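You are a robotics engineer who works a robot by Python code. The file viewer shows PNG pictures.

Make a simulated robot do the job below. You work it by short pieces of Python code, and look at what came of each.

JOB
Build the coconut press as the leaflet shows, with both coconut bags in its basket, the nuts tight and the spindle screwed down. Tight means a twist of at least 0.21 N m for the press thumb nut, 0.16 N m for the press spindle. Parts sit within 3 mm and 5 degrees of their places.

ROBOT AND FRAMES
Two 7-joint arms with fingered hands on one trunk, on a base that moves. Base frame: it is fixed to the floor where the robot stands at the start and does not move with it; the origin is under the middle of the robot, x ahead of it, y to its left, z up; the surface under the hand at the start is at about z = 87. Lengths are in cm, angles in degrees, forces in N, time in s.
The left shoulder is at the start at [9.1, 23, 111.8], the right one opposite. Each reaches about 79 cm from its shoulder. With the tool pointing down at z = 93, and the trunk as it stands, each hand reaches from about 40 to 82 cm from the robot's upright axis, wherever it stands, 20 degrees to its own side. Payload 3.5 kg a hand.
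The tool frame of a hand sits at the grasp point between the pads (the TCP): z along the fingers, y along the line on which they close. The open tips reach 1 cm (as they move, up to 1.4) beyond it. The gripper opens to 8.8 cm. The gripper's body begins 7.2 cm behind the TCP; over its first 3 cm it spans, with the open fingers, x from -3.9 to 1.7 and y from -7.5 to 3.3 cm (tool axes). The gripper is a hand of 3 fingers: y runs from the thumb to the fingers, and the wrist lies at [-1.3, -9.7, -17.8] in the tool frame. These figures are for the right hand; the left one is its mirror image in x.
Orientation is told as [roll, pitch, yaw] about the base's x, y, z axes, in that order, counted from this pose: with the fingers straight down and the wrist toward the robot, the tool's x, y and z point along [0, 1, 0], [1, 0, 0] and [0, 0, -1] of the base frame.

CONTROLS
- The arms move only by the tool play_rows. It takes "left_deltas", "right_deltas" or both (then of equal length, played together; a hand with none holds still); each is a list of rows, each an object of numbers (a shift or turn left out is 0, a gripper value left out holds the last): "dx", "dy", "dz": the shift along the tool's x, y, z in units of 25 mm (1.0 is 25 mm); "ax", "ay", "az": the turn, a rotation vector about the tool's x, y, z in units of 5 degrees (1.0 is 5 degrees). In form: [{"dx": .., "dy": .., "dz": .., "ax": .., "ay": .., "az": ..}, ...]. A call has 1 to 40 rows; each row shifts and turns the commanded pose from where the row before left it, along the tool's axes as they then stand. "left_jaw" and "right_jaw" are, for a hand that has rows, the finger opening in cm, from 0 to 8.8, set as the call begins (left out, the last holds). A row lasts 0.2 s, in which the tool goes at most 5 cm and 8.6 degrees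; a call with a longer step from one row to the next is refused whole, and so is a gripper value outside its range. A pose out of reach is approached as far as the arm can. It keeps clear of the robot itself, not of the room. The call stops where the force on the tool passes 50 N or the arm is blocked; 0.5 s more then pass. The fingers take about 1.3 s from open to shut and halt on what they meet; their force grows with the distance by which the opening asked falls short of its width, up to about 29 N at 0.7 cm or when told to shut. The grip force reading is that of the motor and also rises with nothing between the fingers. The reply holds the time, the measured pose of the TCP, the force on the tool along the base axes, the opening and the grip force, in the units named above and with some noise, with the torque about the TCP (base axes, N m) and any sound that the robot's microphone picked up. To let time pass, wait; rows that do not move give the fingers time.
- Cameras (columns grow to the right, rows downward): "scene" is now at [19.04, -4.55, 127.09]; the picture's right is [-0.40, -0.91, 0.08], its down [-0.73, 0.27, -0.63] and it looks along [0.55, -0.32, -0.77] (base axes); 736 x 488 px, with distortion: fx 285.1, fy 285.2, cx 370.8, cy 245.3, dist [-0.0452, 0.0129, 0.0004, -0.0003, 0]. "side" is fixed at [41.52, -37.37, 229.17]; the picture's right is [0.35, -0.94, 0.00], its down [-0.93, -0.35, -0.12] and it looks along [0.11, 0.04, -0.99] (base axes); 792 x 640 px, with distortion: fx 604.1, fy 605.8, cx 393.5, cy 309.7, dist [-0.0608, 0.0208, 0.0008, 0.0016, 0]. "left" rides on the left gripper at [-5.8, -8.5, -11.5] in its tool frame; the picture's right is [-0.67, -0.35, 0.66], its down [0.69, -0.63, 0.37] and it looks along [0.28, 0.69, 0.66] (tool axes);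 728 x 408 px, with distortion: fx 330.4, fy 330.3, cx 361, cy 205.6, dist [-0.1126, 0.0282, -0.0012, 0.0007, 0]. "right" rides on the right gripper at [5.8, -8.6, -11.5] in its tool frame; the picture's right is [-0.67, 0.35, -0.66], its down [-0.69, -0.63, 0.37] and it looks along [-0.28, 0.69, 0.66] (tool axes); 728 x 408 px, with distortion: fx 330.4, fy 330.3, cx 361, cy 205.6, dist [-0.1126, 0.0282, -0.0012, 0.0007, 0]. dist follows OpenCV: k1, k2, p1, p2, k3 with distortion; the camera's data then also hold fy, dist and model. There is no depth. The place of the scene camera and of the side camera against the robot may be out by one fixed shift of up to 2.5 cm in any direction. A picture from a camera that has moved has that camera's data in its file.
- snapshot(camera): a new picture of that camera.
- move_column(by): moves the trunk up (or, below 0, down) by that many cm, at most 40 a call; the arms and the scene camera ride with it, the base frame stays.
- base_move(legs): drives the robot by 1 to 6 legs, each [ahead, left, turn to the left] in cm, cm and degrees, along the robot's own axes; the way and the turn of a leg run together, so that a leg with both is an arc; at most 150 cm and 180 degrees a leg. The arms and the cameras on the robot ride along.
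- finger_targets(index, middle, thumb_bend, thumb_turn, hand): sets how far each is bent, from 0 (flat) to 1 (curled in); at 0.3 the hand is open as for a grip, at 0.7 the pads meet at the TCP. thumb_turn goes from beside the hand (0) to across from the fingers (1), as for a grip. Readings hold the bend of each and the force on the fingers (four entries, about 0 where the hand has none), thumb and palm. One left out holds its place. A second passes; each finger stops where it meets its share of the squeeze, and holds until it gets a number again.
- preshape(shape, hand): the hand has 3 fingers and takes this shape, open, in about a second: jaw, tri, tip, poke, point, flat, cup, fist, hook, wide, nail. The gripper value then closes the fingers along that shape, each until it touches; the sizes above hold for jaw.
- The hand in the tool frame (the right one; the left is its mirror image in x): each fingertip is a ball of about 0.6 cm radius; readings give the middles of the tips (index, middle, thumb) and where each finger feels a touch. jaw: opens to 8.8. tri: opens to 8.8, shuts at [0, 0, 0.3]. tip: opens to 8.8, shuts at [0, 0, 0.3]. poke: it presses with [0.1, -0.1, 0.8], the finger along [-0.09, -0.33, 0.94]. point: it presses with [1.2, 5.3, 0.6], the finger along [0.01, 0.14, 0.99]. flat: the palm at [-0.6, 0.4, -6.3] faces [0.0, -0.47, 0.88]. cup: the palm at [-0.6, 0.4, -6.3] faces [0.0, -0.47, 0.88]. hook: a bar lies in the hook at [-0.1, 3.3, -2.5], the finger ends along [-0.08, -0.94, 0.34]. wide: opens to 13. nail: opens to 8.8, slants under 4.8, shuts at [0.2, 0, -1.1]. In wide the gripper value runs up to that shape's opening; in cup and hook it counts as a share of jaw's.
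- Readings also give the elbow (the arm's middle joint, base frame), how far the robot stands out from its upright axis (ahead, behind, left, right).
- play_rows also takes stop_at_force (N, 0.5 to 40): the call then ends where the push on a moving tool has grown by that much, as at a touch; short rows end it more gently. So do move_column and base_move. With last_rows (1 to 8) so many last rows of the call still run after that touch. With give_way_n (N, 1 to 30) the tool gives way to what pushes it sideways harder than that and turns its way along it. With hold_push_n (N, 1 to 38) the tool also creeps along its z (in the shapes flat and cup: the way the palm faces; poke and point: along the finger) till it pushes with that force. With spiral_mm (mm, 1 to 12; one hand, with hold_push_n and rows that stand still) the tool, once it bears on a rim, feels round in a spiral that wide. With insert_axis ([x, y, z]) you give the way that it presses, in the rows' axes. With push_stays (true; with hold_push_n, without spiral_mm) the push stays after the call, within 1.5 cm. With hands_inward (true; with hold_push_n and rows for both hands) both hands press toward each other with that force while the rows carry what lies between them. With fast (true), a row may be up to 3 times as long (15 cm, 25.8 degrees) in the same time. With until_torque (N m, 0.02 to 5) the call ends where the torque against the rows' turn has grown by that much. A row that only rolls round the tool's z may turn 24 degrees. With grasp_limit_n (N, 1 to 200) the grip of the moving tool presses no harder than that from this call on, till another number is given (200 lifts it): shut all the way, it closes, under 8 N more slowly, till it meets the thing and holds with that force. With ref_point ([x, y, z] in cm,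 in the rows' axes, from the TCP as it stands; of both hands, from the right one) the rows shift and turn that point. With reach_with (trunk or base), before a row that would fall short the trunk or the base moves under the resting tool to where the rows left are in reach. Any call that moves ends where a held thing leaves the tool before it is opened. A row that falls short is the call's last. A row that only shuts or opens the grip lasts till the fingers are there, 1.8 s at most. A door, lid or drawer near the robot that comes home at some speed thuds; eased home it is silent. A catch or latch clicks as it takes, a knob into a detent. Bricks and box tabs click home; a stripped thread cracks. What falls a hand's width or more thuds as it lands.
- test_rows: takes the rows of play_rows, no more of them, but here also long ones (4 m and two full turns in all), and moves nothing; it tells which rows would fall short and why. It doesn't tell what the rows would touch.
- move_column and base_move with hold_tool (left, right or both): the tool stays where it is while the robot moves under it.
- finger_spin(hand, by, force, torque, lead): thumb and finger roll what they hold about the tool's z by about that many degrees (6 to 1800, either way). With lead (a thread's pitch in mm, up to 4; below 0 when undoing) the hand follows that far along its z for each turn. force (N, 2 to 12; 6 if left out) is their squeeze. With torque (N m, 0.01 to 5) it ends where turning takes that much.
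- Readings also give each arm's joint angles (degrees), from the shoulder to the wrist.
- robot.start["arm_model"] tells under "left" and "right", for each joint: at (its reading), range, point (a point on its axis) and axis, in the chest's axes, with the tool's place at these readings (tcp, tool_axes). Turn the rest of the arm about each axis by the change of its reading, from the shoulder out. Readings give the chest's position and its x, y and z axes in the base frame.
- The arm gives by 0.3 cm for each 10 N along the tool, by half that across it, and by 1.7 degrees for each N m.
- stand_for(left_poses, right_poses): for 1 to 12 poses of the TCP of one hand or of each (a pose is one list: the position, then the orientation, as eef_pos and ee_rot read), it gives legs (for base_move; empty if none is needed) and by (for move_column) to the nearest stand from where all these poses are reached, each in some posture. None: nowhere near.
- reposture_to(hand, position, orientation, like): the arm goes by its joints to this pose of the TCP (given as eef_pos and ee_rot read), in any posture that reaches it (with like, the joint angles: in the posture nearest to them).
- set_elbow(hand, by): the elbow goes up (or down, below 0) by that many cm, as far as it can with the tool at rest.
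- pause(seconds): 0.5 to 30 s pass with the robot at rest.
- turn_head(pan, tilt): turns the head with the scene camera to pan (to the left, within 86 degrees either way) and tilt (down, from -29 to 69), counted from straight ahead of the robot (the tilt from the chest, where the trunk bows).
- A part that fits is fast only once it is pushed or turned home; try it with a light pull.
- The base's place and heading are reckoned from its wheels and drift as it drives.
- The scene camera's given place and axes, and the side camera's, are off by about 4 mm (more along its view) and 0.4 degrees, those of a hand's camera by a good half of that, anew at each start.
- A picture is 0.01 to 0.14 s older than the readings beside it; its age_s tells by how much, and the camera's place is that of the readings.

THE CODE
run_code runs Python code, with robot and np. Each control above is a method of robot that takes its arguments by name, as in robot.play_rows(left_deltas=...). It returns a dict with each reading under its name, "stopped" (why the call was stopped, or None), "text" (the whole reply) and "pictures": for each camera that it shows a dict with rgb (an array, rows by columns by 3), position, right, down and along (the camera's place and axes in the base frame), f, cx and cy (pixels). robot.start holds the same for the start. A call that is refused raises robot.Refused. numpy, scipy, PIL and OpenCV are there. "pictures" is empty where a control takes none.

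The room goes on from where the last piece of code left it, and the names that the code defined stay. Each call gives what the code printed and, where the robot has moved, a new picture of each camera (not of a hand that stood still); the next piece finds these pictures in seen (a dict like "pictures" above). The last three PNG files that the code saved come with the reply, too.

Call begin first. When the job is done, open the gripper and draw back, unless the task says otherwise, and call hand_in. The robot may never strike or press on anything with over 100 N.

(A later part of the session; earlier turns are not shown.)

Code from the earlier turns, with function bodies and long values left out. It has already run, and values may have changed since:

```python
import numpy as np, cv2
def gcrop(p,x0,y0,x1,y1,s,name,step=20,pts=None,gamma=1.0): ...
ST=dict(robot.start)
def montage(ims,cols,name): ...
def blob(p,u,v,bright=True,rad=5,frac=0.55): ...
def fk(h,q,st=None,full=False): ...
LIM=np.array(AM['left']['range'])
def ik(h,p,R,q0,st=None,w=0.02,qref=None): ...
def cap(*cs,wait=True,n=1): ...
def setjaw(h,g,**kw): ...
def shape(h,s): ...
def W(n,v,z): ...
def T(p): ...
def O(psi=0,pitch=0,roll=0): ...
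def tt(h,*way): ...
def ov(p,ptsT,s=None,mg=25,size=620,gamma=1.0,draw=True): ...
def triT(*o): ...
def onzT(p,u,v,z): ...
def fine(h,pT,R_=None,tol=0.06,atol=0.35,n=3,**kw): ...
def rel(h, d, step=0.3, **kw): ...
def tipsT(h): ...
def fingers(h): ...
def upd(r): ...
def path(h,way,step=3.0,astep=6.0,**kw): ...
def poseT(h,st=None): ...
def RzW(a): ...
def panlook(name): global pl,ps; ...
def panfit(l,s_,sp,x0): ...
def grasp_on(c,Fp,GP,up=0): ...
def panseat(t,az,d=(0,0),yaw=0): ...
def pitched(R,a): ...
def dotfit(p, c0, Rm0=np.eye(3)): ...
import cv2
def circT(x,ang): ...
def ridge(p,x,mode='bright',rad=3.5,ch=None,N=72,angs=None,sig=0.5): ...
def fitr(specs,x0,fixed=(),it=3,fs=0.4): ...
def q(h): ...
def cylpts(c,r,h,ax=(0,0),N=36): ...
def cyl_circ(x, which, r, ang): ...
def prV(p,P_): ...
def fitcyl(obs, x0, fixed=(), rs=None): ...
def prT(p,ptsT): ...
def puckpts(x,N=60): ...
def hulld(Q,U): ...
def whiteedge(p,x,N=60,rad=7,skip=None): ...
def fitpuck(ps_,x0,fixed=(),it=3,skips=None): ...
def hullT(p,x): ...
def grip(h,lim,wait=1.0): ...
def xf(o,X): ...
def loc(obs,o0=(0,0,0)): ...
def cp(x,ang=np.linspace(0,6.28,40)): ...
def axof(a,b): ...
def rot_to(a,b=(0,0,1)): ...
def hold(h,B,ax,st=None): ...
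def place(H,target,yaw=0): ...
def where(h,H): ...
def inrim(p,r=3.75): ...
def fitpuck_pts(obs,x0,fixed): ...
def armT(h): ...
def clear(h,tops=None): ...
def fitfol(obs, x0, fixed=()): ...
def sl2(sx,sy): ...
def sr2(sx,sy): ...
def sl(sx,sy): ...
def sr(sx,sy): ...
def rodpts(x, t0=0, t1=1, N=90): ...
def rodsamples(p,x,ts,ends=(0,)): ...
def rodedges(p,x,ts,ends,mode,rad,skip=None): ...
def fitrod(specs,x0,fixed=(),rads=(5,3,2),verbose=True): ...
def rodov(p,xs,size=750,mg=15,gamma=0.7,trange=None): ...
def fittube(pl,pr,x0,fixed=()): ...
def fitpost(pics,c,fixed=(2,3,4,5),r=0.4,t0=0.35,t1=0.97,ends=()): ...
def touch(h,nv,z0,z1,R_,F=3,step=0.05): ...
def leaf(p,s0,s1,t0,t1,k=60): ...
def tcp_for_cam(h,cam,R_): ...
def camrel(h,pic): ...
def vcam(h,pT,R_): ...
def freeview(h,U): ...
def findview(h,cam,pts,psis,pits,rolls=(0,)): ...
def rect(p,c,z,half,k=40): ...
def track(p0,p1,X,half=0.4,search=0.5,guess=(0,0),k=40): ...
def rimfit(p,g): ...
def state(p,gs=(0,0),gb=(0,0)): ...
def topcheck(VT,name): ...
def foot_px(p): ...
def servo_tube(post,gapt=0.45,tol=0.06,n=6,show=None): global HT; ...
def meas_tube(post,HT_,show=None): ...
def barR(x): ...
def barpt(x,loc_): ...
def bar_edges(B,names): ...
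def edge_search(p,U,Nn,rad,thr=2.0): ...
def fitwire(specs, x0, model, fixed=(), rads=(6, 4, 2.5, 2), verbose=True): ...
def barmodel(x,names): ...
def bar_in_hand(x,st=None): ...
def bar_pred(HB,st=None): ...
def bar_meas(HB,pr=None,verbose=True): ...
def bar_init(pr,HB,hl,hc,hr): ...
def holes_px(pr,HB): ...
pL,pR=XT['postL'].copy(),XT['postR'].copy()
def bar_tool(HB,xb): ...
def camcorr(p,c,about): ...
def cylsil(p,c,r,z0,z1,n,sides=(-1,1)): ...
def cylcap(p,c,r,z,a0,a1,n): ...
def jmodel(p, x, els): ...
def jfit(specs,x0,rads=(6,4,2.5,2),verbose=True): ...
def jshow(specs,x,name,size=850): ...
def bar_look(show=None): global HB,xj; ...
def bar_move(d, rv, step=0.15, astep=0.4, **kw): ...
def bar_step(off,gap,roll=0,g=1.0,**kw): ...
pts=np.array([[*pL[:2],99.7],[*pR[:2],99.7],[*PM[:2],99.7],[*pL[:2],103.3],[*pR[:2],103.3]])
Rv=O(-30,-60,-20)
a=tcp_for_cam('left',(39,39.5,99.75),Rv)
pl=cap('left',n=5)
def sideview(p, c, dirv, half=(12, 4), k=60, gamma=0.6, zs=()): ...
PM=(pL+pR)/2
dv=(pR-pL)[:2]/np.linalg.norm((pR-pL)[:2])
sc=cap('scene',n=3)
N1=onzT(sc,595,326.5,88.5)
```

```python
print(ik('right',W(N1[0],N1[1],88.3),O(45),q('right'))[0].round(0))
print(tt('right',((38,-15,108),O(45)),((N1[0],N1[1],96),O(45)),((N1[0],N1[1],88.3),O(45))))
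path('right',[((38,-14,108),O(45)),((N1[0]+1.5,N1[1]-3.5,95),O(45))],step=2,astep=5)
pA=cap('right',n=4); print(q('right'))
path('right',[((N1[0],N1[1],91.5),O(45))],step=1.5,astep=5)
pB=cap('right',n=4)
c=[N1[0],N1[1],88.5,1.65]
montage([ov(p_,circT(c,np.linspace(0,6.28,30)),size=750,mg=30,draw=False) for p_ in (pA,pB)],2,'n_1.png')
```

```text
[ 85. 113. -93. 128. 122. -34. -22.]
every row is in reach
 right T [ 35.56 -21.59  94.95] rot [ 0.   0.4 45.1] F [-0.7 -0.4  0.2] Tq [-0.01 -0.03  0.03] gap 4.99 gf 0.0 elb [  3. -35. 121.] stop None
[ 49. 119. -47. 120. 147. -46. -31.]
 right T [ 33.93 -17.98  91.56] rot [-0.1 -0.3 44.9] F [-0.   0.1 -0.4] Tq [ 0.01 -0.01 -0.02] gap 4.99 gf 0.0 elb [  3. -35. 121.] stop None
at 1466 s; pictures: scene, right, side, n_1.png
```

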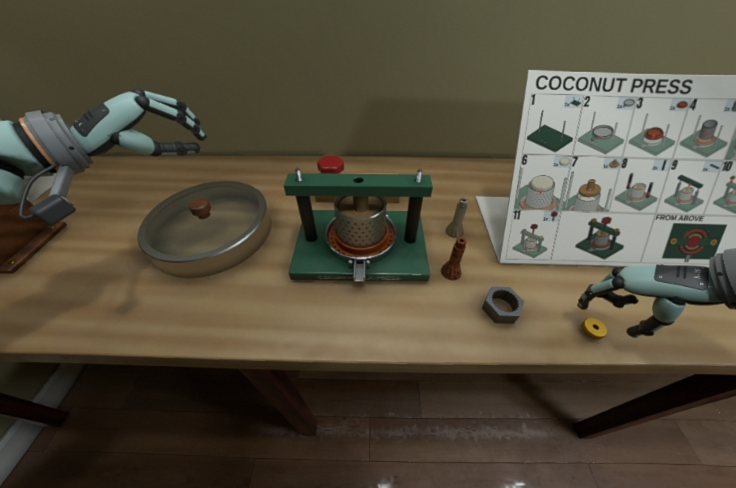

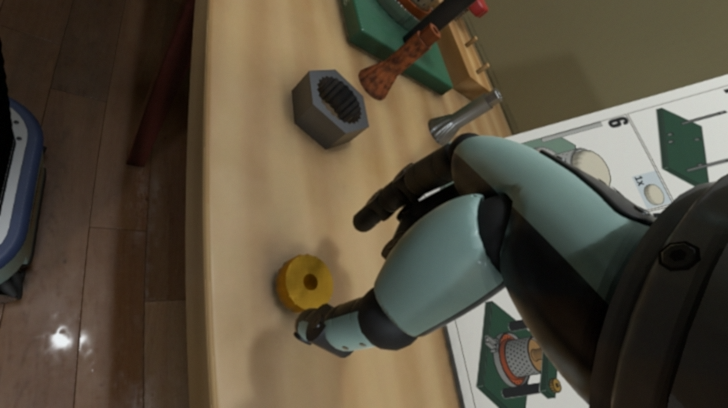

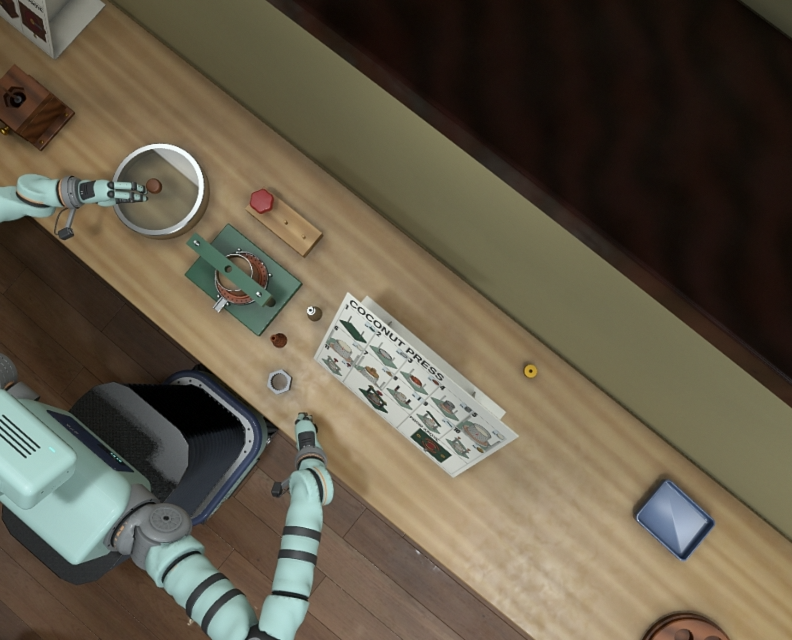

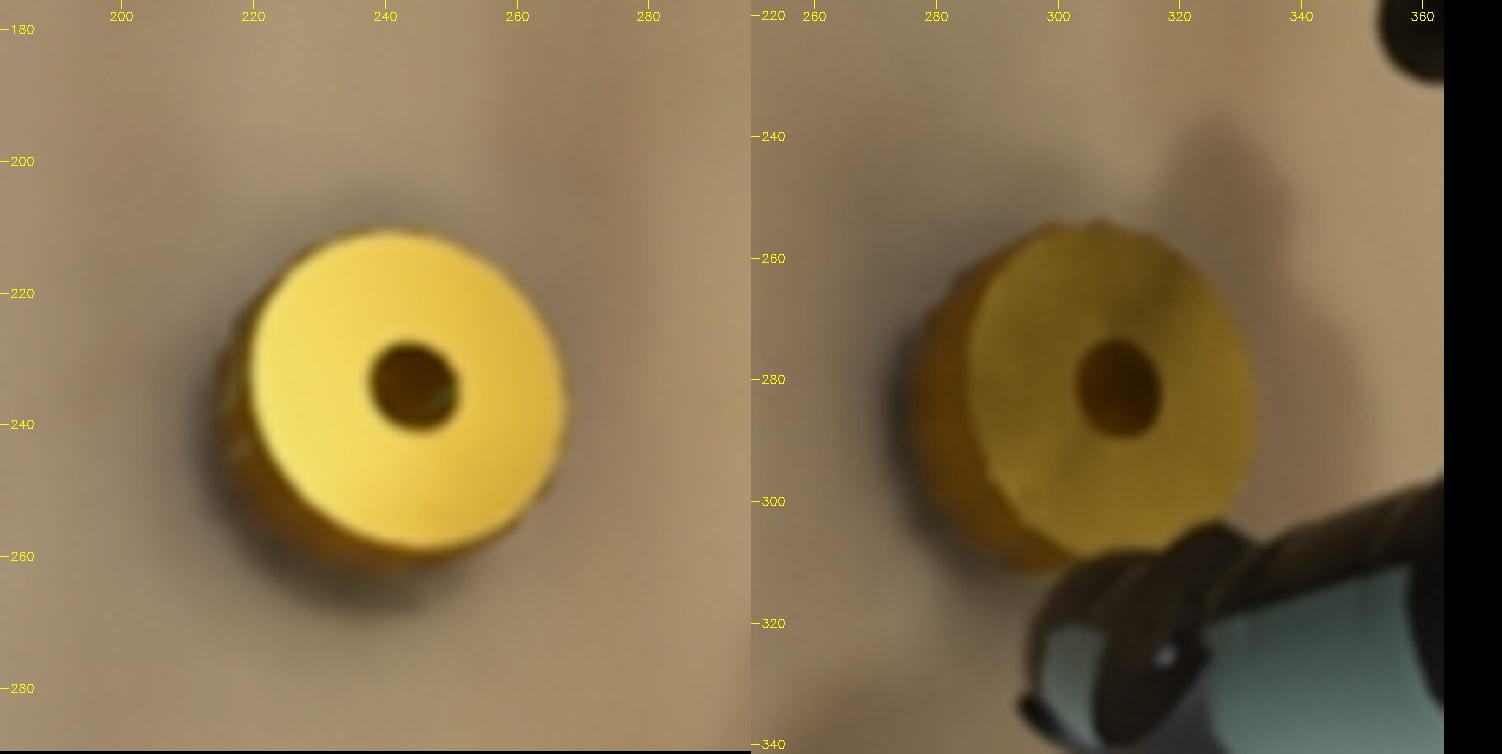

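```python
def nutR(x): return rot_to((0,0,1),axof(x[3],x[4]))
NUT=dict(r=1.55,rh=0.44,h=1.1)
def nutmodel_for(p,spec):
    def m(x,names):
        N_=dict(NUT)
        if len(x)>5: N_.update(r=x[5],rh=x[6],h=x[7])
        R=nutR(x); cam=R.T@(T(p['position'])-x[:3]); b=np.arctan2(-cam[1],-cam[0]); Ps=[];Ts=[]
        for nm,a0,a1 in names:   # angle 0 = far side
            a=b+np.radians(np.arange(a0,a1+1,(20 if nm=='hole' else 8))); r=N_['rh'] if nm=='hole' else N_['r']; z=-N_['h'] if nm=='bot' else 0
            Ps.append(np.stack([r*np.cos(a),r*np.sin(a),z+0*a],1)); Ts.append(np.stack([-np.sin(a),np.cos(a),0*a],1))
        return np.vstack(Ps)@R.T+x[:3],np.vstack(Ts)@R.T
    return m
def fitnut(specs,x0,fixed=(),rads=(5,3,2),verbose=True):
    def model(x,names): return nutmodel_for(names[0],None)(x,names[1])
    return fitwire([(p,(p,nm)) for p,nm in specs],x0,model,fixed,rads,verbose)
print(triT((pA,244.5,234.3),(pB,310,281.3)),onzT(pA,244.5,234.3,88.5),onzT(pB,310,281.3,88.5))
c=triT((pA,244.5,234.3),(pB,310,281.3))[0]
SA=[('top',0,359),('hole',0,359),('bot',130,230)]; SB=[('top',-40,220),('hole',0,359),('bot',130,220)]
xn=fitnut([(pA,SA),(pB,SB)],[*c,0,0,1.55,0.44,1.0],fixed=(3,4))
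for z in (88.3,88.5,88.7):
    c=onzT(pB,310,281.3,z); fitnut([(pB,SB)],[*c,0,0,1.55,0.44,1.0],fixed=(2,3,4))
montage([ov(p_,nutmodel_for(p_,None)(xn,S_)[0],size=750,mg=15) for p_,S_ in ((pA,SA),(pB,SB))],2,'n_2.png')
```

```text
(array([ 34.26, -18.04,  88.06]), [0.05, 0.05]) [ 34.09 -18.13  88.5 ] [ 33.91 -18.14  88.5 ]
wire [ 34.32 -17.98  87.97   0.     0.     1.51   0.4    1.03] [70, 48] med 0.24
wire [ 34.04 -18.12  88.3    0.     0.     1.47   0.42   1.44] [59] med 0.2
wire [ 33.9  -18.15  88.5    0.     0.     1.45   0.41   1.41] [58] med 0.2
wire [ 33.76 -18.18  88.7    0.     0.     1.43   0.4    1.4 ] [59] med 0.2
at 1466 s; pictures: n_2.png
```

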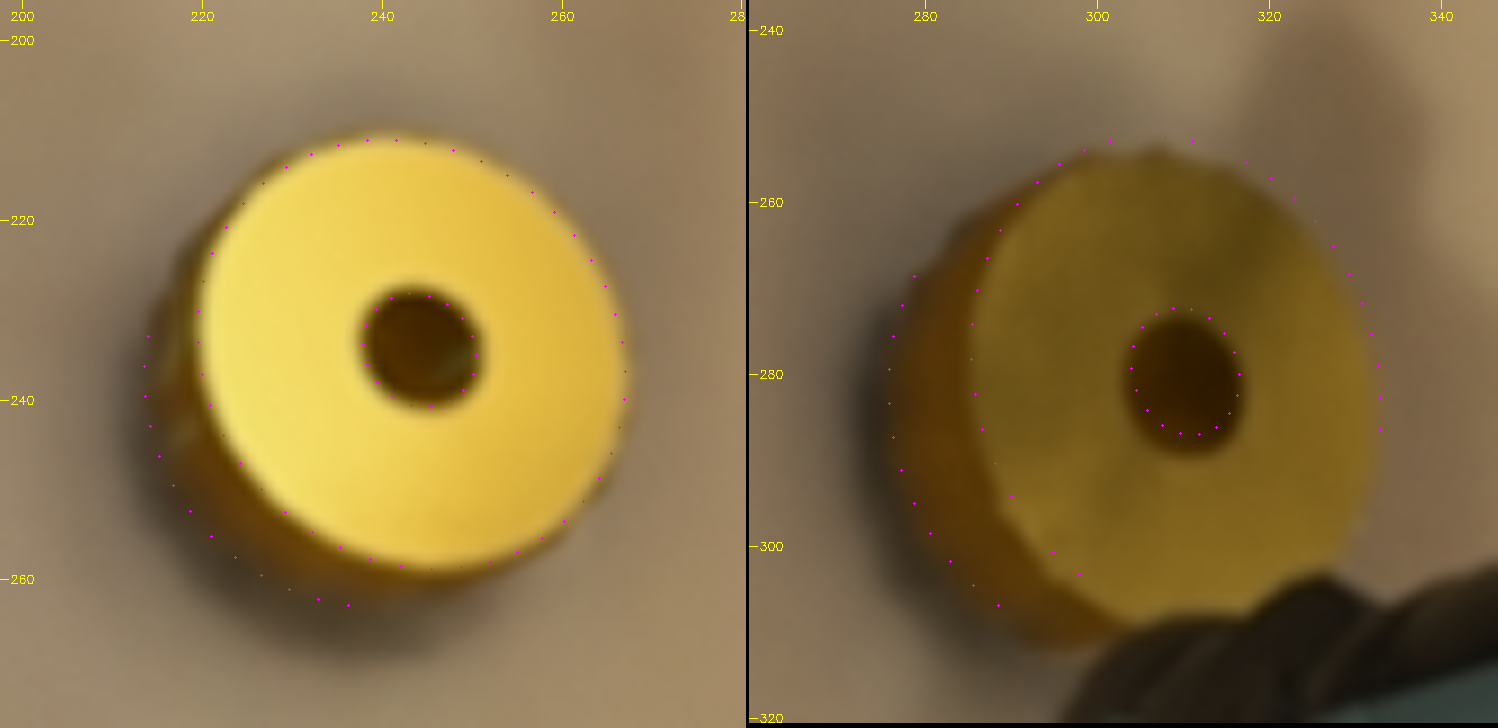

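```python
N1=np.array([34.2,-18.05,88.1])
Rv=O(60,-35)
a=np.array([N1[0]+2,N1[1]-2.5,91.5]); v=vcam('right',a,Rv); print(T(v['position']),prT(v,[N1]),tt('right',(a+[0,0,2],O(50,-15)),(a,Rv)))
qq,e=ik('right',W(*a),Rv,q('right')); J=fk('right',qq,full=True)[2]; print(qq.round(0),e,[T(j).round(0) for j in J[[3,5]]])
```

```text
[ 24.52 -29.34  95.89] [[252.86 257.24]] right hand would fall short: row 4, 5 (row 4: joint 3, 5 at its end (1 is at the shoulder); short by 0.7 cm and 7.0 degrees; another posture of the arm reaches the last pose; with reach_with the robot looks for a place from which the rows are in reach)
[ -5.  75.  15. 104. 162. -68. -59.] 0.0016351172441852126 [array([ -0., -36., 101.]), array([ 28., -37., 101.])]
at 1466 s; pictures: scene, side
```

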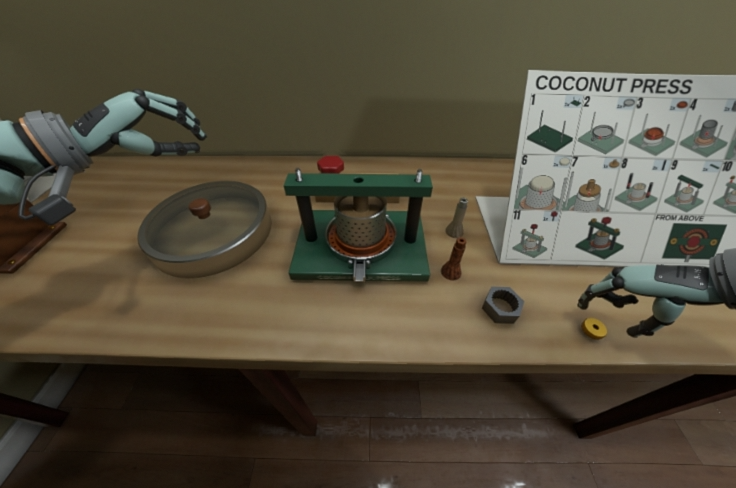

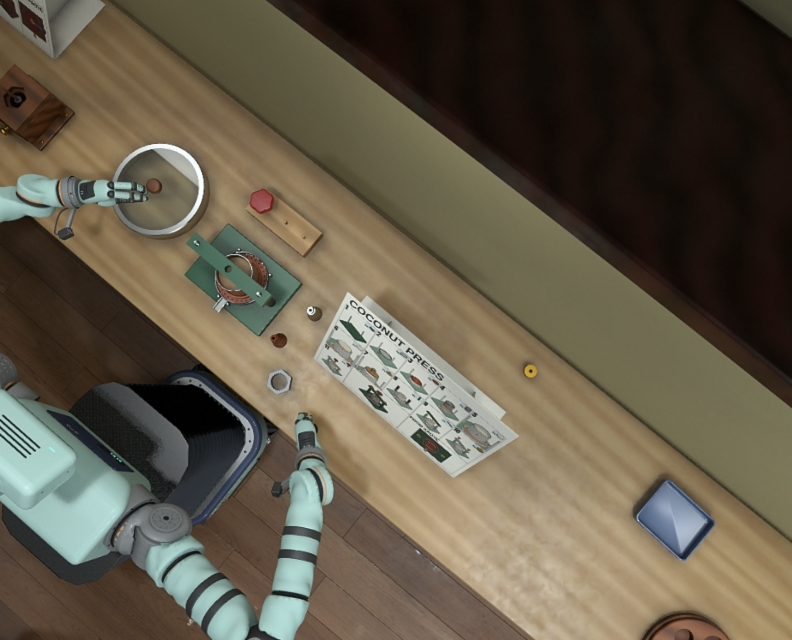

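```python
for ps,pi_,ro in [(40,-30,0),(30,-30,0),(20,-30,0),(45,-20,-20),(45,-20,20),(30,-20,20),(60,-15,20),(60,-15,-20)]:
    Rv=O(ps,pi_,ro); a=np.array([N1[0]+1.5,N1[1]-2.0,91.7]); v=vcam('right',a,Rv); c=T(v['position'])
    print(ps,pi_,ro,c.round(1),'elev',round(np.degrees(np.arctan2(c[2]-87.5,np.linalg.norm(c[:2]-N1[:2])))),prT(v,[N1]).round(0),tt('right',(a+[0,0,1.5],O(45)),(a+[0,0,1.5],Rv),(a,Rv))[:90])
```

```text
40 -30 0 [ 22.1 -24.   97.3] elev 36 [[255. 273.]] right hand would fall short: row 6 (row 6: joint 3, 5 at its end (1 is at the shoulder); s
30 -30 0 [ 21.6 -21.6  97.3] elev 37 [[253. 279.]] every row is in reach
20 -30 0 [ 21.5 -19.1  97.3] elev 37 [[252. 285.]] every row is in reach
45 -20 -20 [ 21.4 -21.3  96.9] elev 36 [[254. 243.]] every row is in reach
45 -20 20 [ 25.9 -27.7 100.6] elev 46 [[276. 282.]] right hand would fall short: row 5, 6 (row 5: joint 3, 5 at its end (1 is at the shoulder)
30 -20 20 [ 24.3 -24.9 100.6] elev 47 [[270. 290.]] right hand would fall short: row 6 (row 6: joint 3, 5 at its end (1 is at the shoulder); s
60 -15 20 [ 28.7 -29.2 101.7] elev 49 [[286. 272.]] every row is in reach
60 -15 -20 [ 22.5 -24.5  97.9] elev 38 [[264. 232.]] every row is in reach
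at 1466 s; pictures: scene, side
```

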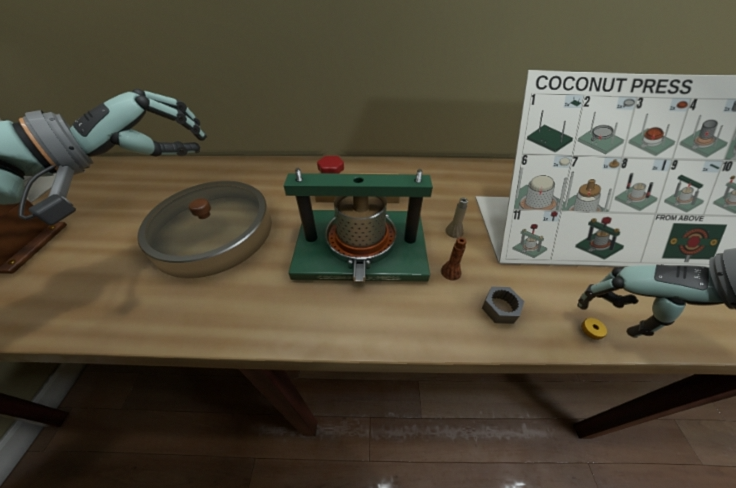

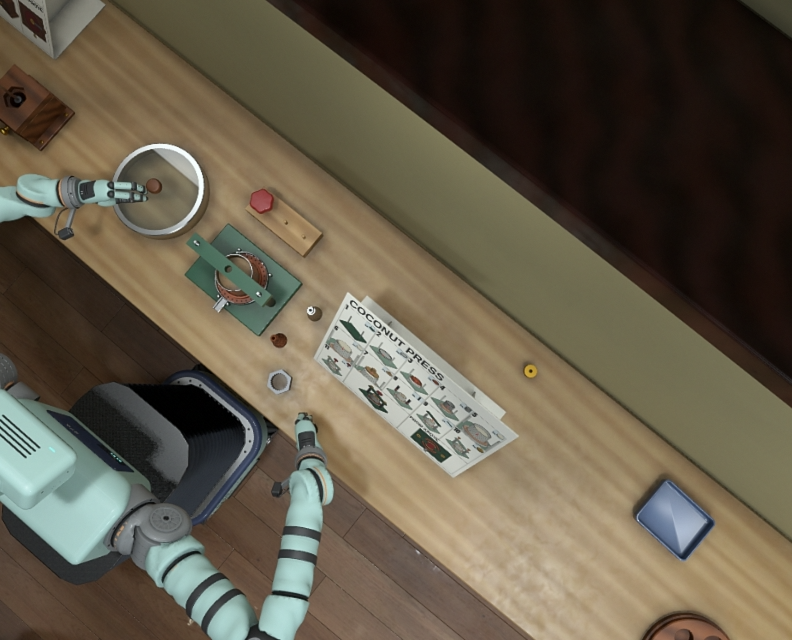

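```python
Rv=O(45,-22,-25); a=np.array([N1[0]+1.5,N1[1]-2.5,91.5])
t=tt('right',(a+[0,0,1.5],O(45)),(a+[0,0,1.5],Rv),(a,Rv)); print(t)
if t.startswith('every'):
    path('right',[(a+[0,0,1.5],O(45)),(a+[0,0,1.5],Rv),(a,Rv)],step=1.5,astep=4)
    pC=cap('right',n=5); print(T(pC['position']))
    montage([ov(pC,circT([*N1,1.5],np.linspace(0,6.28,30)),size=900,mg=30,draw=False,gamma=0.7)],1,'n_3.png')
```

```text
every row is in reach
 right T [ 35.65 -20.5   91.4 ] rot [-24.9 -22.1  45.3] F [-0.5  0.7  0.3] Tq [0.03 0.01 0.02] gap 4.99 gf 0.1 elb [ -4. -35. 117.] stop None
[ 21.06 -21.16  95.61]
at 1470 s; pictures: scene, right, side, n_3.png
```

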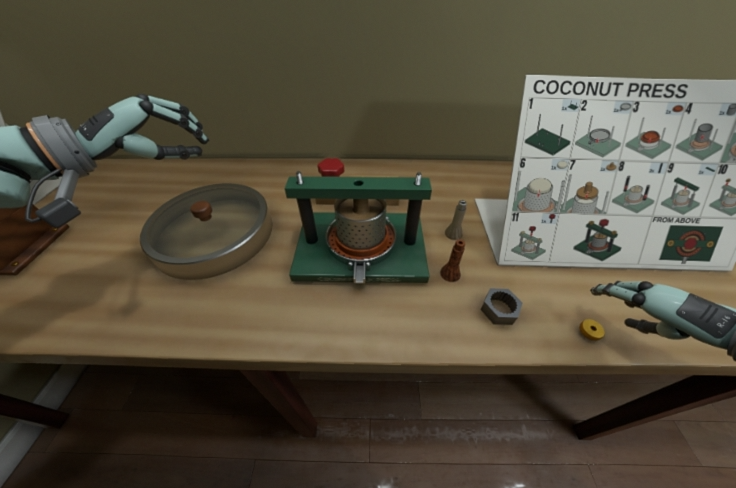

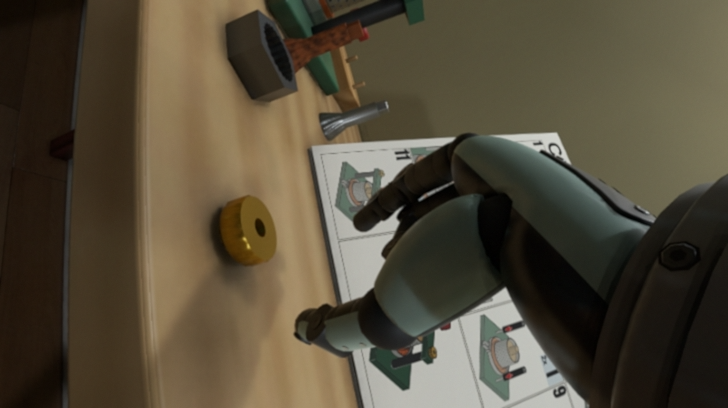

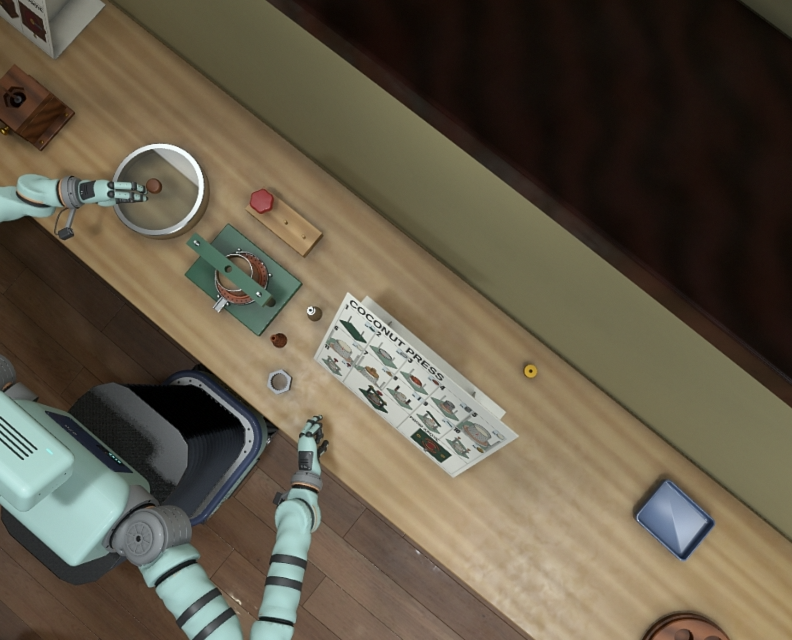

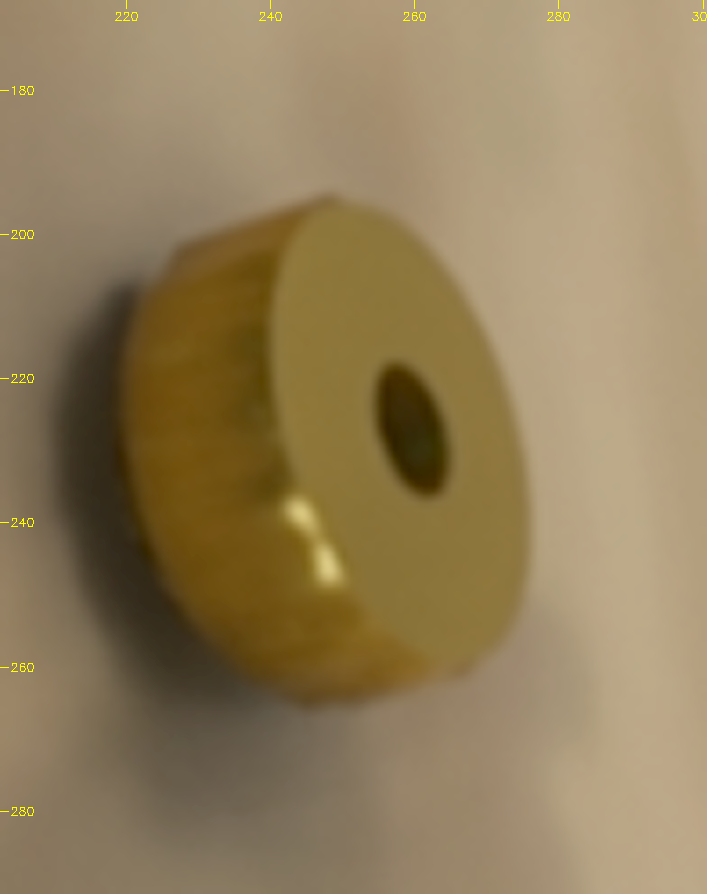

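```python
print(triT((pA,244.5,234.3),(pB,310,281.3),(pC,259.8,227.2)),triT((pB,310,281.3),(pC,259.8,227.2)),triT((pA,244.5,234.3),(pC,259.8,227.2)))
SC=[('top',-80,80),('top',120,190),('hole',0,359),('bot',110,250)]
for z in (88.1,88.3,88.5):
    c=onzT(pC,259.8,227.2,z); xn=fitnut([(pC,SC)],[*c,0,0,1.5,0.42,1.0],fixed=(2,3,4),rads=(3,2,2))
path('right',[(a+[0,0,1.5],Rv),(a+[0,0,1.5],O(45)),((34.0,-18.1,90.6),O(45))],step=1.5,astep=4)
pD=cap('right',n=4)
montage([ov(pD,circT([*N1,1.5],np.linspace(0,6.28,30)),size=800,mg=30,draw=False,gamma=0.7)],1,'n_4.png')
```

```text
(array([ 34.02, -18.1 ,  88.49]), [0.08, 0.09, 0.07]) (array([ 33.79, -18.13,  88.65]), [0.03, 0.03]) (array([ 34.11, -18.07,  88.46]), [0.05, 0.05])
wire [ 34.76 -17.86  88.1    0.     0.     1.54   0.42   1.06] [66] med 0.1
wire [ 34.4  -17.95  88.3    0.     0.     1.49   0.41   1.03] [66] med 0.1
wire [ 34.03 -18.03  88.5    0.     0.     1.45   0.4    1.  ] [66] med 0.11
 right T [ 34.14 -18.04  90.73] rot [-0.2  0.2 45. ] F [-0.2  0.3  0.2] Tq [0. 0. 0.] gap 4.99 gf 0.1 elb [  4. -35. 121.] stop None
at 1473 s; pictures: scene, right, side, n_4.png
```

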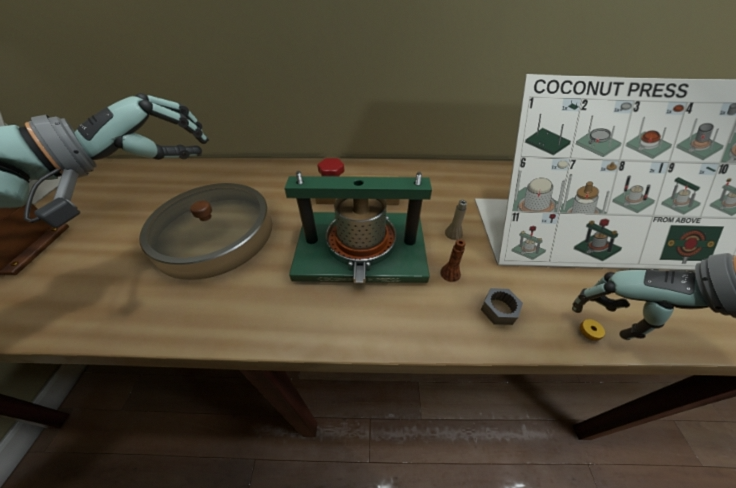

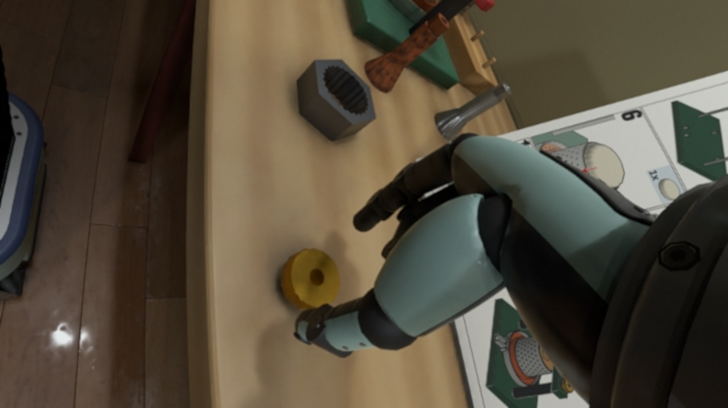

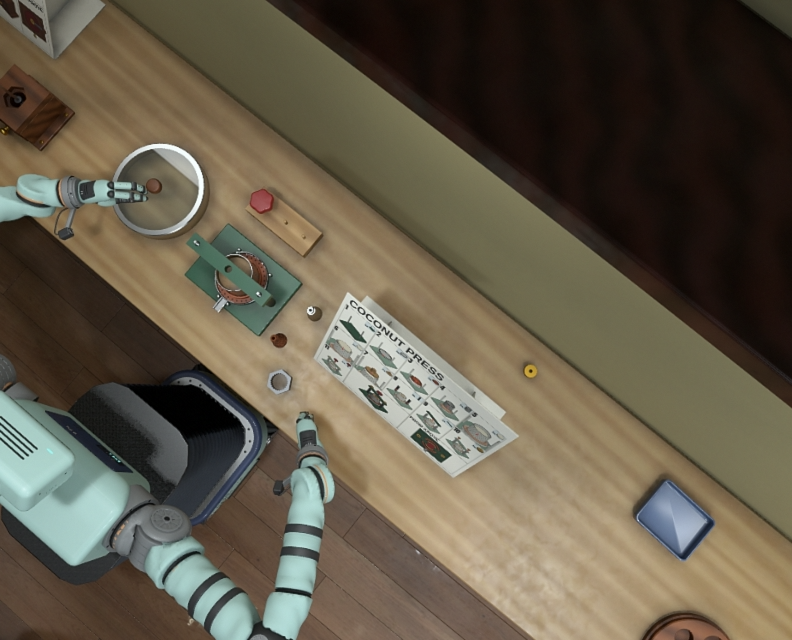

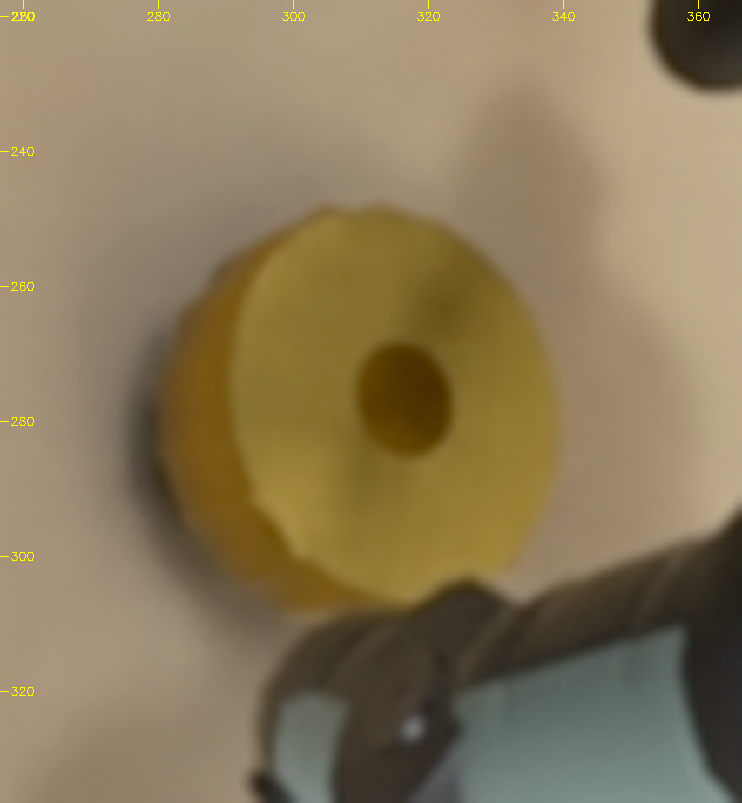

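```python
NUT.update(r=1.45,rh=0.41,h=1.0)
SD=[('top',-40,200),('hole',0,359)]
xn=fitnut([(pD,SD)],[*onzT(pD,316.5,276.8,88.52),0,0],fixed=(2,3,4),rads=(3,2,2))
N1=np.array([(xn[0]+34.0)/2,(xn[1]-18.08)/2,88.52]); print(N1)
setjaw('right',4.3); fingers('right')
fine('right',(N1[0],N1[1],88.32),O(45),step=0.4,tol=0.08,stop_at_force=6)
pE=cap('right',n=3); u=blob(pE,*prT(pE,[N1])[0],bright=False,rad=11); c=onzT(pE,*u,88.52); print(c,c-poseT('right')[0],tipsT('right'))
```

```text
wire [ 34.05 -18.11  88.52   0.     0.  ] [48] med 0.2
[ 34.02 -18.09  88.52]
   gap 4.21 gf 0.1 ff [0.0, 0.0, 0.0, 0.0, 0.0, 0.1] tips [[0.03, 2.77, 0.39], [-0.8, -0.32, -3.87], [-0.06, -2.69, 0.24]] touch None
 right T [ 33.94 -18.1   88.46] rot [-0.2  0.2 45. ] F [-0.5 -0.1  1. ] Tq [ 0.06 -0.    0.01] gap 4.2 gf 0.0 elb [  4. -35. 119.] stop None
[ 33.97 -18.    88.52] [0.04 0.11 0.05] [[ 35.87 -16.13  88.07]
 [ 34.27 -18.88  92.34]
 [ 31.92 -20.1   88.16]]
at 1478 s; pictures: scene, right, side
```

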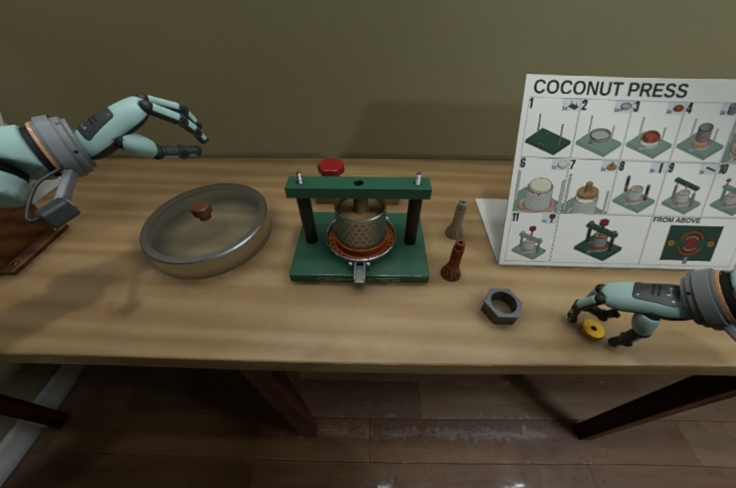

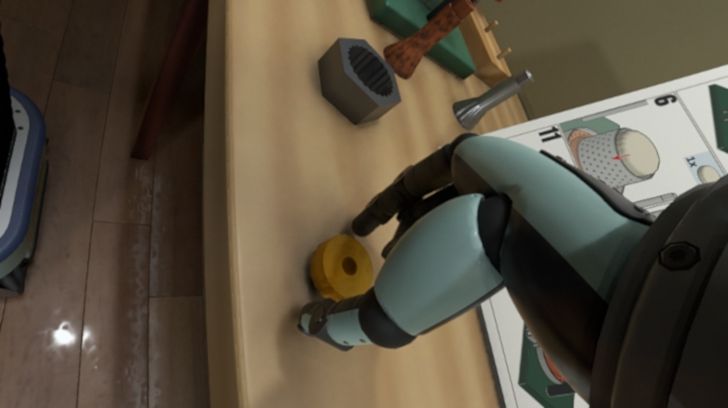

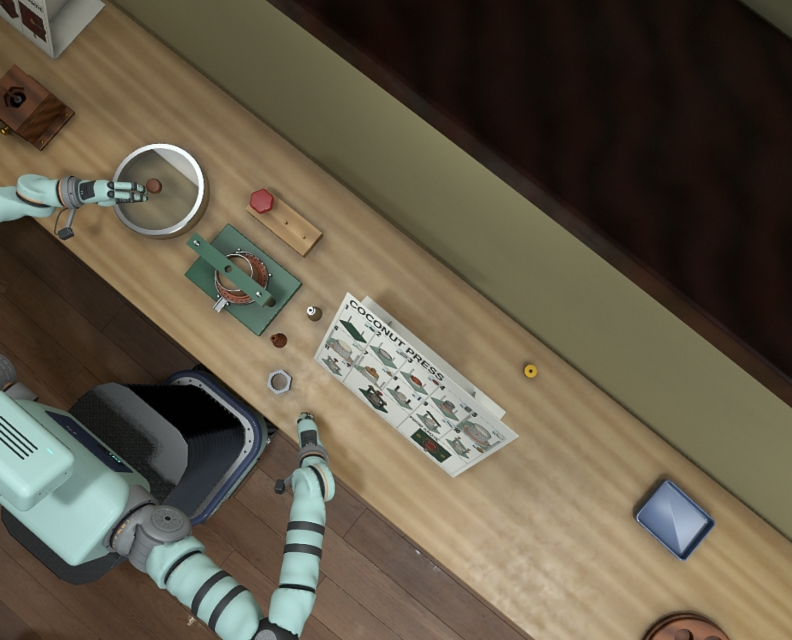

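```python
rel('right',(0.03,0.03,-0.12),step=0.06)
grip('right',8)
rel('right',(0,0,3),step=0.4); fingers('right')
pE=cap('right',n=3)
montage([gcrop(pE,290,200,400,330,7,None,gamma=0.7)],1,'n_5.png')
```

```text
right T [ 33.85 -17.96  88.22] rot [-0.2  0.2 45. ] F [ 0.1 -0.4 -0.1] Tq [0.01 0.   0.  ] gap 4.2 gf 0.2 elb [  4. -35. 119.] stop None
 right T [ 33.85 -17.98  88.21] rot [-0.2  0.2 45. ] F [-0.4  0.5  0.7] Tq [ 0.   -0.01 -0.01] gap 2.59 gf 8.1 elb [  4. -35. 119.] stop None
   gap 2.59 gf 8.1 ff [6.1, 0.0, 0.0, 0.0, 6.4, 0.0] tips [[0.01, 1.84, 0.27], [-0.67, -0.2, -4.93], [0.04, -1.83, 0.16]] touch [[-0.11, 1.62, 0.23], None, [-0.01, -1.35, 0.23]]
 right T [ 33.95 -18.06  91.29] rot [-0.2  0.2 45. ] F [-0.1  0.6 -1.2] Tq [-0.03  0.01  0.01] gap 2.59 gf 7.4 elb [  3. -35. 121.] stop None
   gap 2.59 gf 7.4 ff [6.1, 0.0, 0.0, 0.1, 6.3, 0.0] tips [[0.01, 1.84, 0.27], [-0.67, -0.2, -4.93], [0.04, -1.83, 0.16]] touch [[-0.16, 1.57, 0.28], None, [0.08, -1.46, 0.31]]
at 1484 s; pictures: scene, right, side, n_5.png
```

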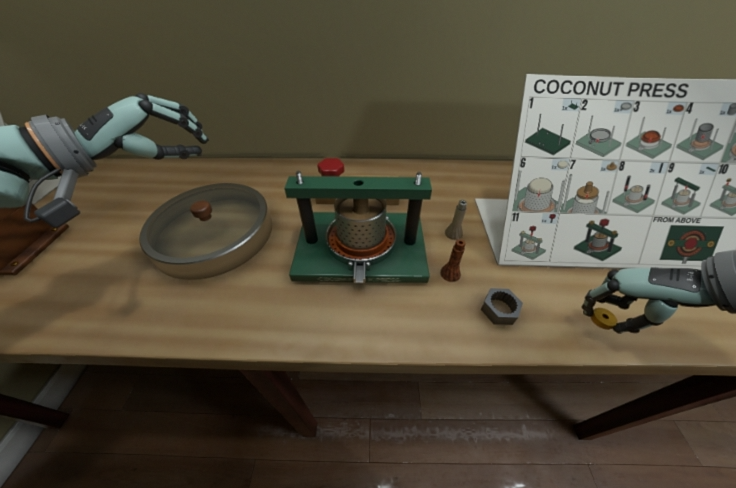

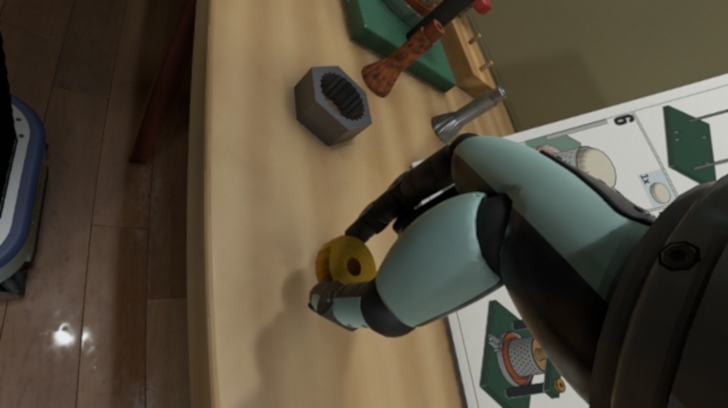

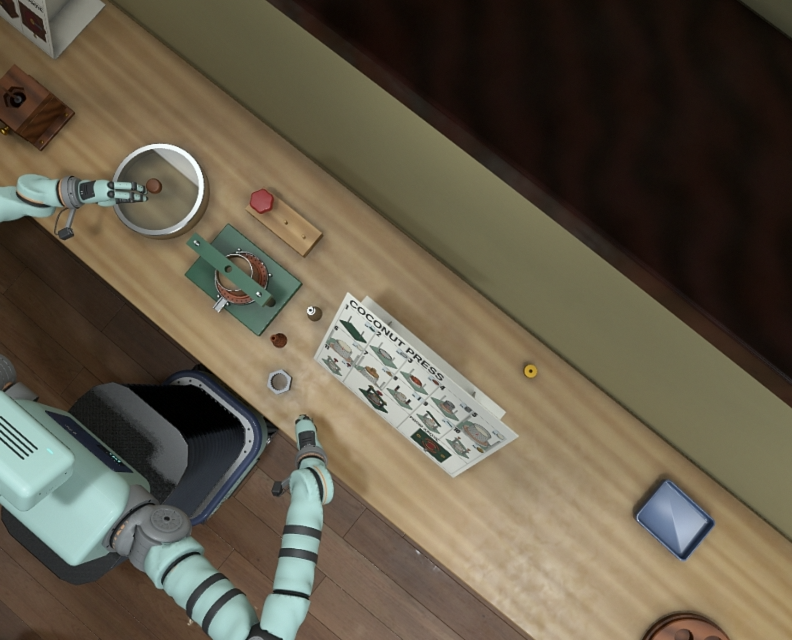

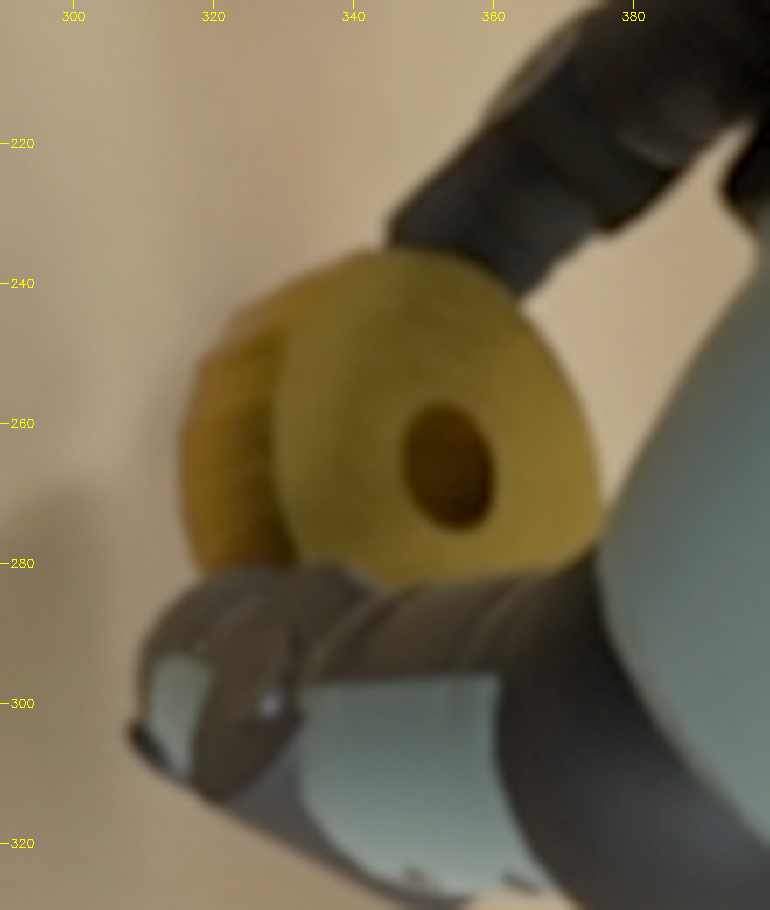

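```python
path('right',[((35,-15,108),O(45)),((44,6,110),O(55)),((pL[0]-2,pL[1]-4,109),O(60))],step=2,astep=4); print(q('right'))
for ps in (130,110,90,-10,-30,-50):
    print(ps,tt('right',((pL[0],pL[1],108),O(60)),((pL[0],pL[1],105),O(60)),((pL[0],pL[1],105),O(ps)))[:100])
fingers('right')
```

```text
right T [ 51.69  20.03 109.35] rot [-0.1 -0.3 59.4] F [-0.6  0.  -0.4] Tq [ 0.02 -0.02  0.  ] gap 2.53 gf 7.6 elb [ 33. -11. 115.] stop None
[103.  31. -47.  76. 114. -95.  33.]
130 right hand would fall short: row 10, 11, 12 (row 10: the arm is stretched; short by 0.1 cm and 7.0 d
110 right hand would fall short: row 10 (row 10: the arm is stretched; short by 0.2 cm and 4.0 degrees; 
90 every row is in reach
-10 every row is in reach
-30 every row is in reach
-50 right hand would fall short: row 17 (row 17: the arm would meet the robot's body; short by 0.0 cm an
   gap 2.53 gf 7.6 ff [5.6, 0.0, 0.1, 0.0, 5.9, 0.1] tips [[0.09, 1.85, 0.22], [-0.67, -0.2, -4.93], [-0.01, -1.8, 0.28]] touch [[-0.07, 1.41, 0.34], None, [0.02, -1.44, 0.3]]
at 1490 s; pictures: scene, right, side
```

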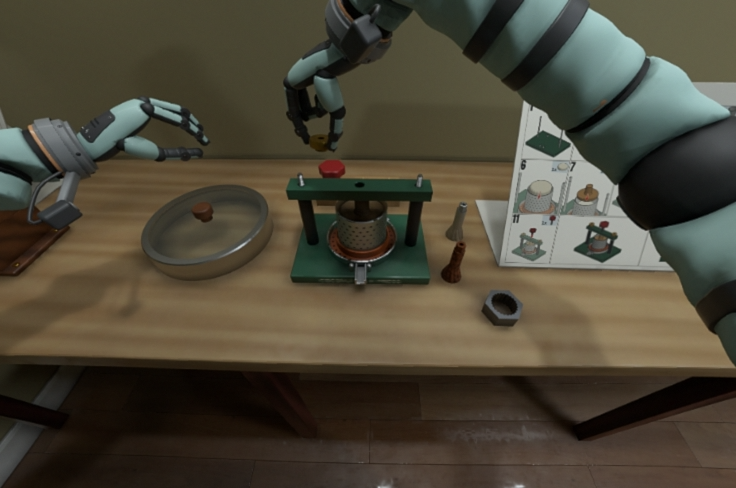

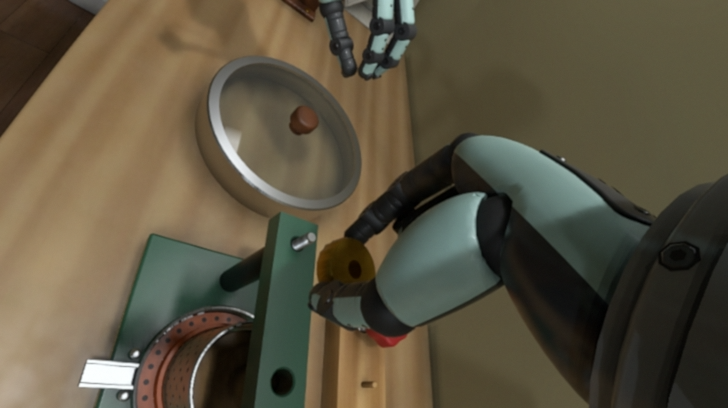

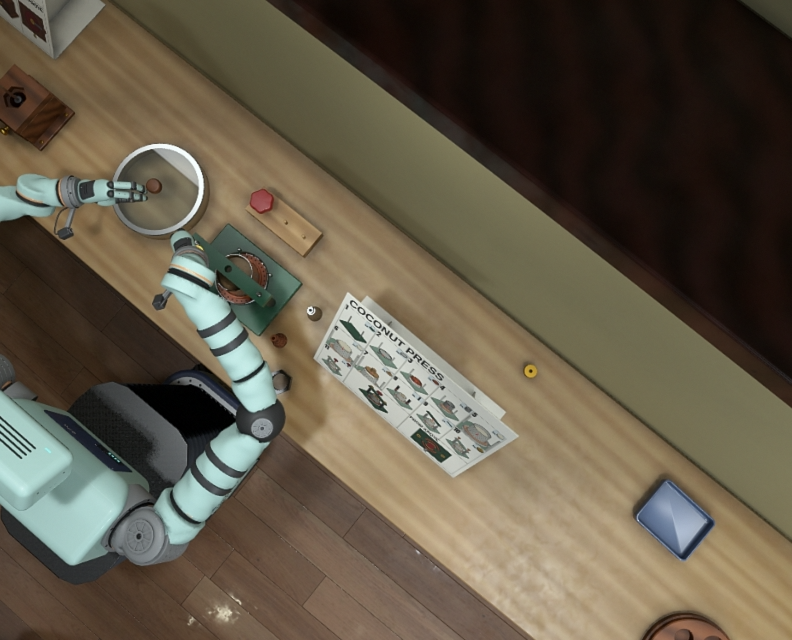

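```python
def obs_search(h,cams,pts,psis,pits,rolls,ok,top=3):
    out=[]
    for cam in cams:
        k=0
        for sc_,ps_,pi_,ro,a in findview(h,cam,pts,psis,pits,rolls):
            if sc_<15: break
            if not ok(a): continue
            qq,e=ik(h,W(*a),O(ps_,pi_,ro),q(h))
            if e>0.1 or np.min(np.minimum(qq-LIM[:,0],LIM[:,1]-qq))<6: continue
            J=fk(h,qq,full=True)[2]
            print(cam,sc_,ps_,pi_,ro,a,qq.round(0),'elb',T(J[3]).round(0),'wr',T(J[5]).round(0)); k+=1
            if k>=top: break
pts=np.array([[pL[0]+a,pL[1]+b,z] for a in(-1.5,1.5) for b in (-1.5,1.5) for z in (101,106)])
obs_search('left',[(42,35,104),(44,36,104),(41,34,104)],pts,range(-60,41,10),range(-80,-19,10),(-40,-20,0,20),lambda a:np.linalg.norm(a[:2]-pL[:2])>10.5 and a[2]>100)
print(q('left'))
```

```text
(44, 36, 104) 16 0 -50 -40 [ 59.1  33.1 102.5] [ 108.   81. -117.  113.  115.   49.  -14.] elb [ 26.  63. 119.] wr [ 43.  46. 103.]
[ 107.   97. -103.  110.   48.   23.   41.]
at 1490 s; pictures: none, as the robot has not moved
```

```python
Rv=O(-20,-60,-20); a=tcp_for_cam('left',(40,38.5,104),Rv); print(a,prT(vcam('left',a,Rv),pts).round(0).tolist(),tt('left',(a+[0,1,2],Rv),(a,Rv)))
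path('left',[(a+[0,1,2],Rv),(a,Rv)],step=1.0,astep=3)
path('right',[((pL[0],pL[1],108),O(80)),((pL[0],pL[1],106.2),O(80))],step=1,astep=4)
pl,pr=cap('left','right',n=4)
c=poseT('right')[0]
pp=np.array([[c[0]+a,c[1]+b,z] for a in(-1.5,1.5) for b in (-1.5,1.5) for z in (101,107)])
montage([ov(p_,pp,size=850,draw=False,mg=10,gamma=0.7) for p_ in (pl,pr)],2,'n_6.png')
```

```text
[ 54.92  34.68 104.97] [[634.0, 204.0], [572.0, 125.0], [599.0, 232.0], [535.0, 145.0], [589.0, 223.0], [538.0, 153.0], [556.0, 247.0], [503.0, 172.0]] every row is in reach
 left T [ 54.94  34.69 105.11] rot [-19.9 -60.1 -20.2] F [ 0.5  0.7 -0.4] Tq [0.02 0.03 0.06] gap 0.55 gf 0.1 elb [ 21.  67. 116.] stop None
 right T [ 54.03  23.68 106.36] rot [-0.1 -0.1 79.6] F [-0.4  0.1 -0.9] Tq [-0.01  0.01 -0.02] gap 2.54 gf 8.2 elb [ 34.  -5. 113.] stop None
at 1496 s; pictures: scene, right, left, side, n_6.png
```

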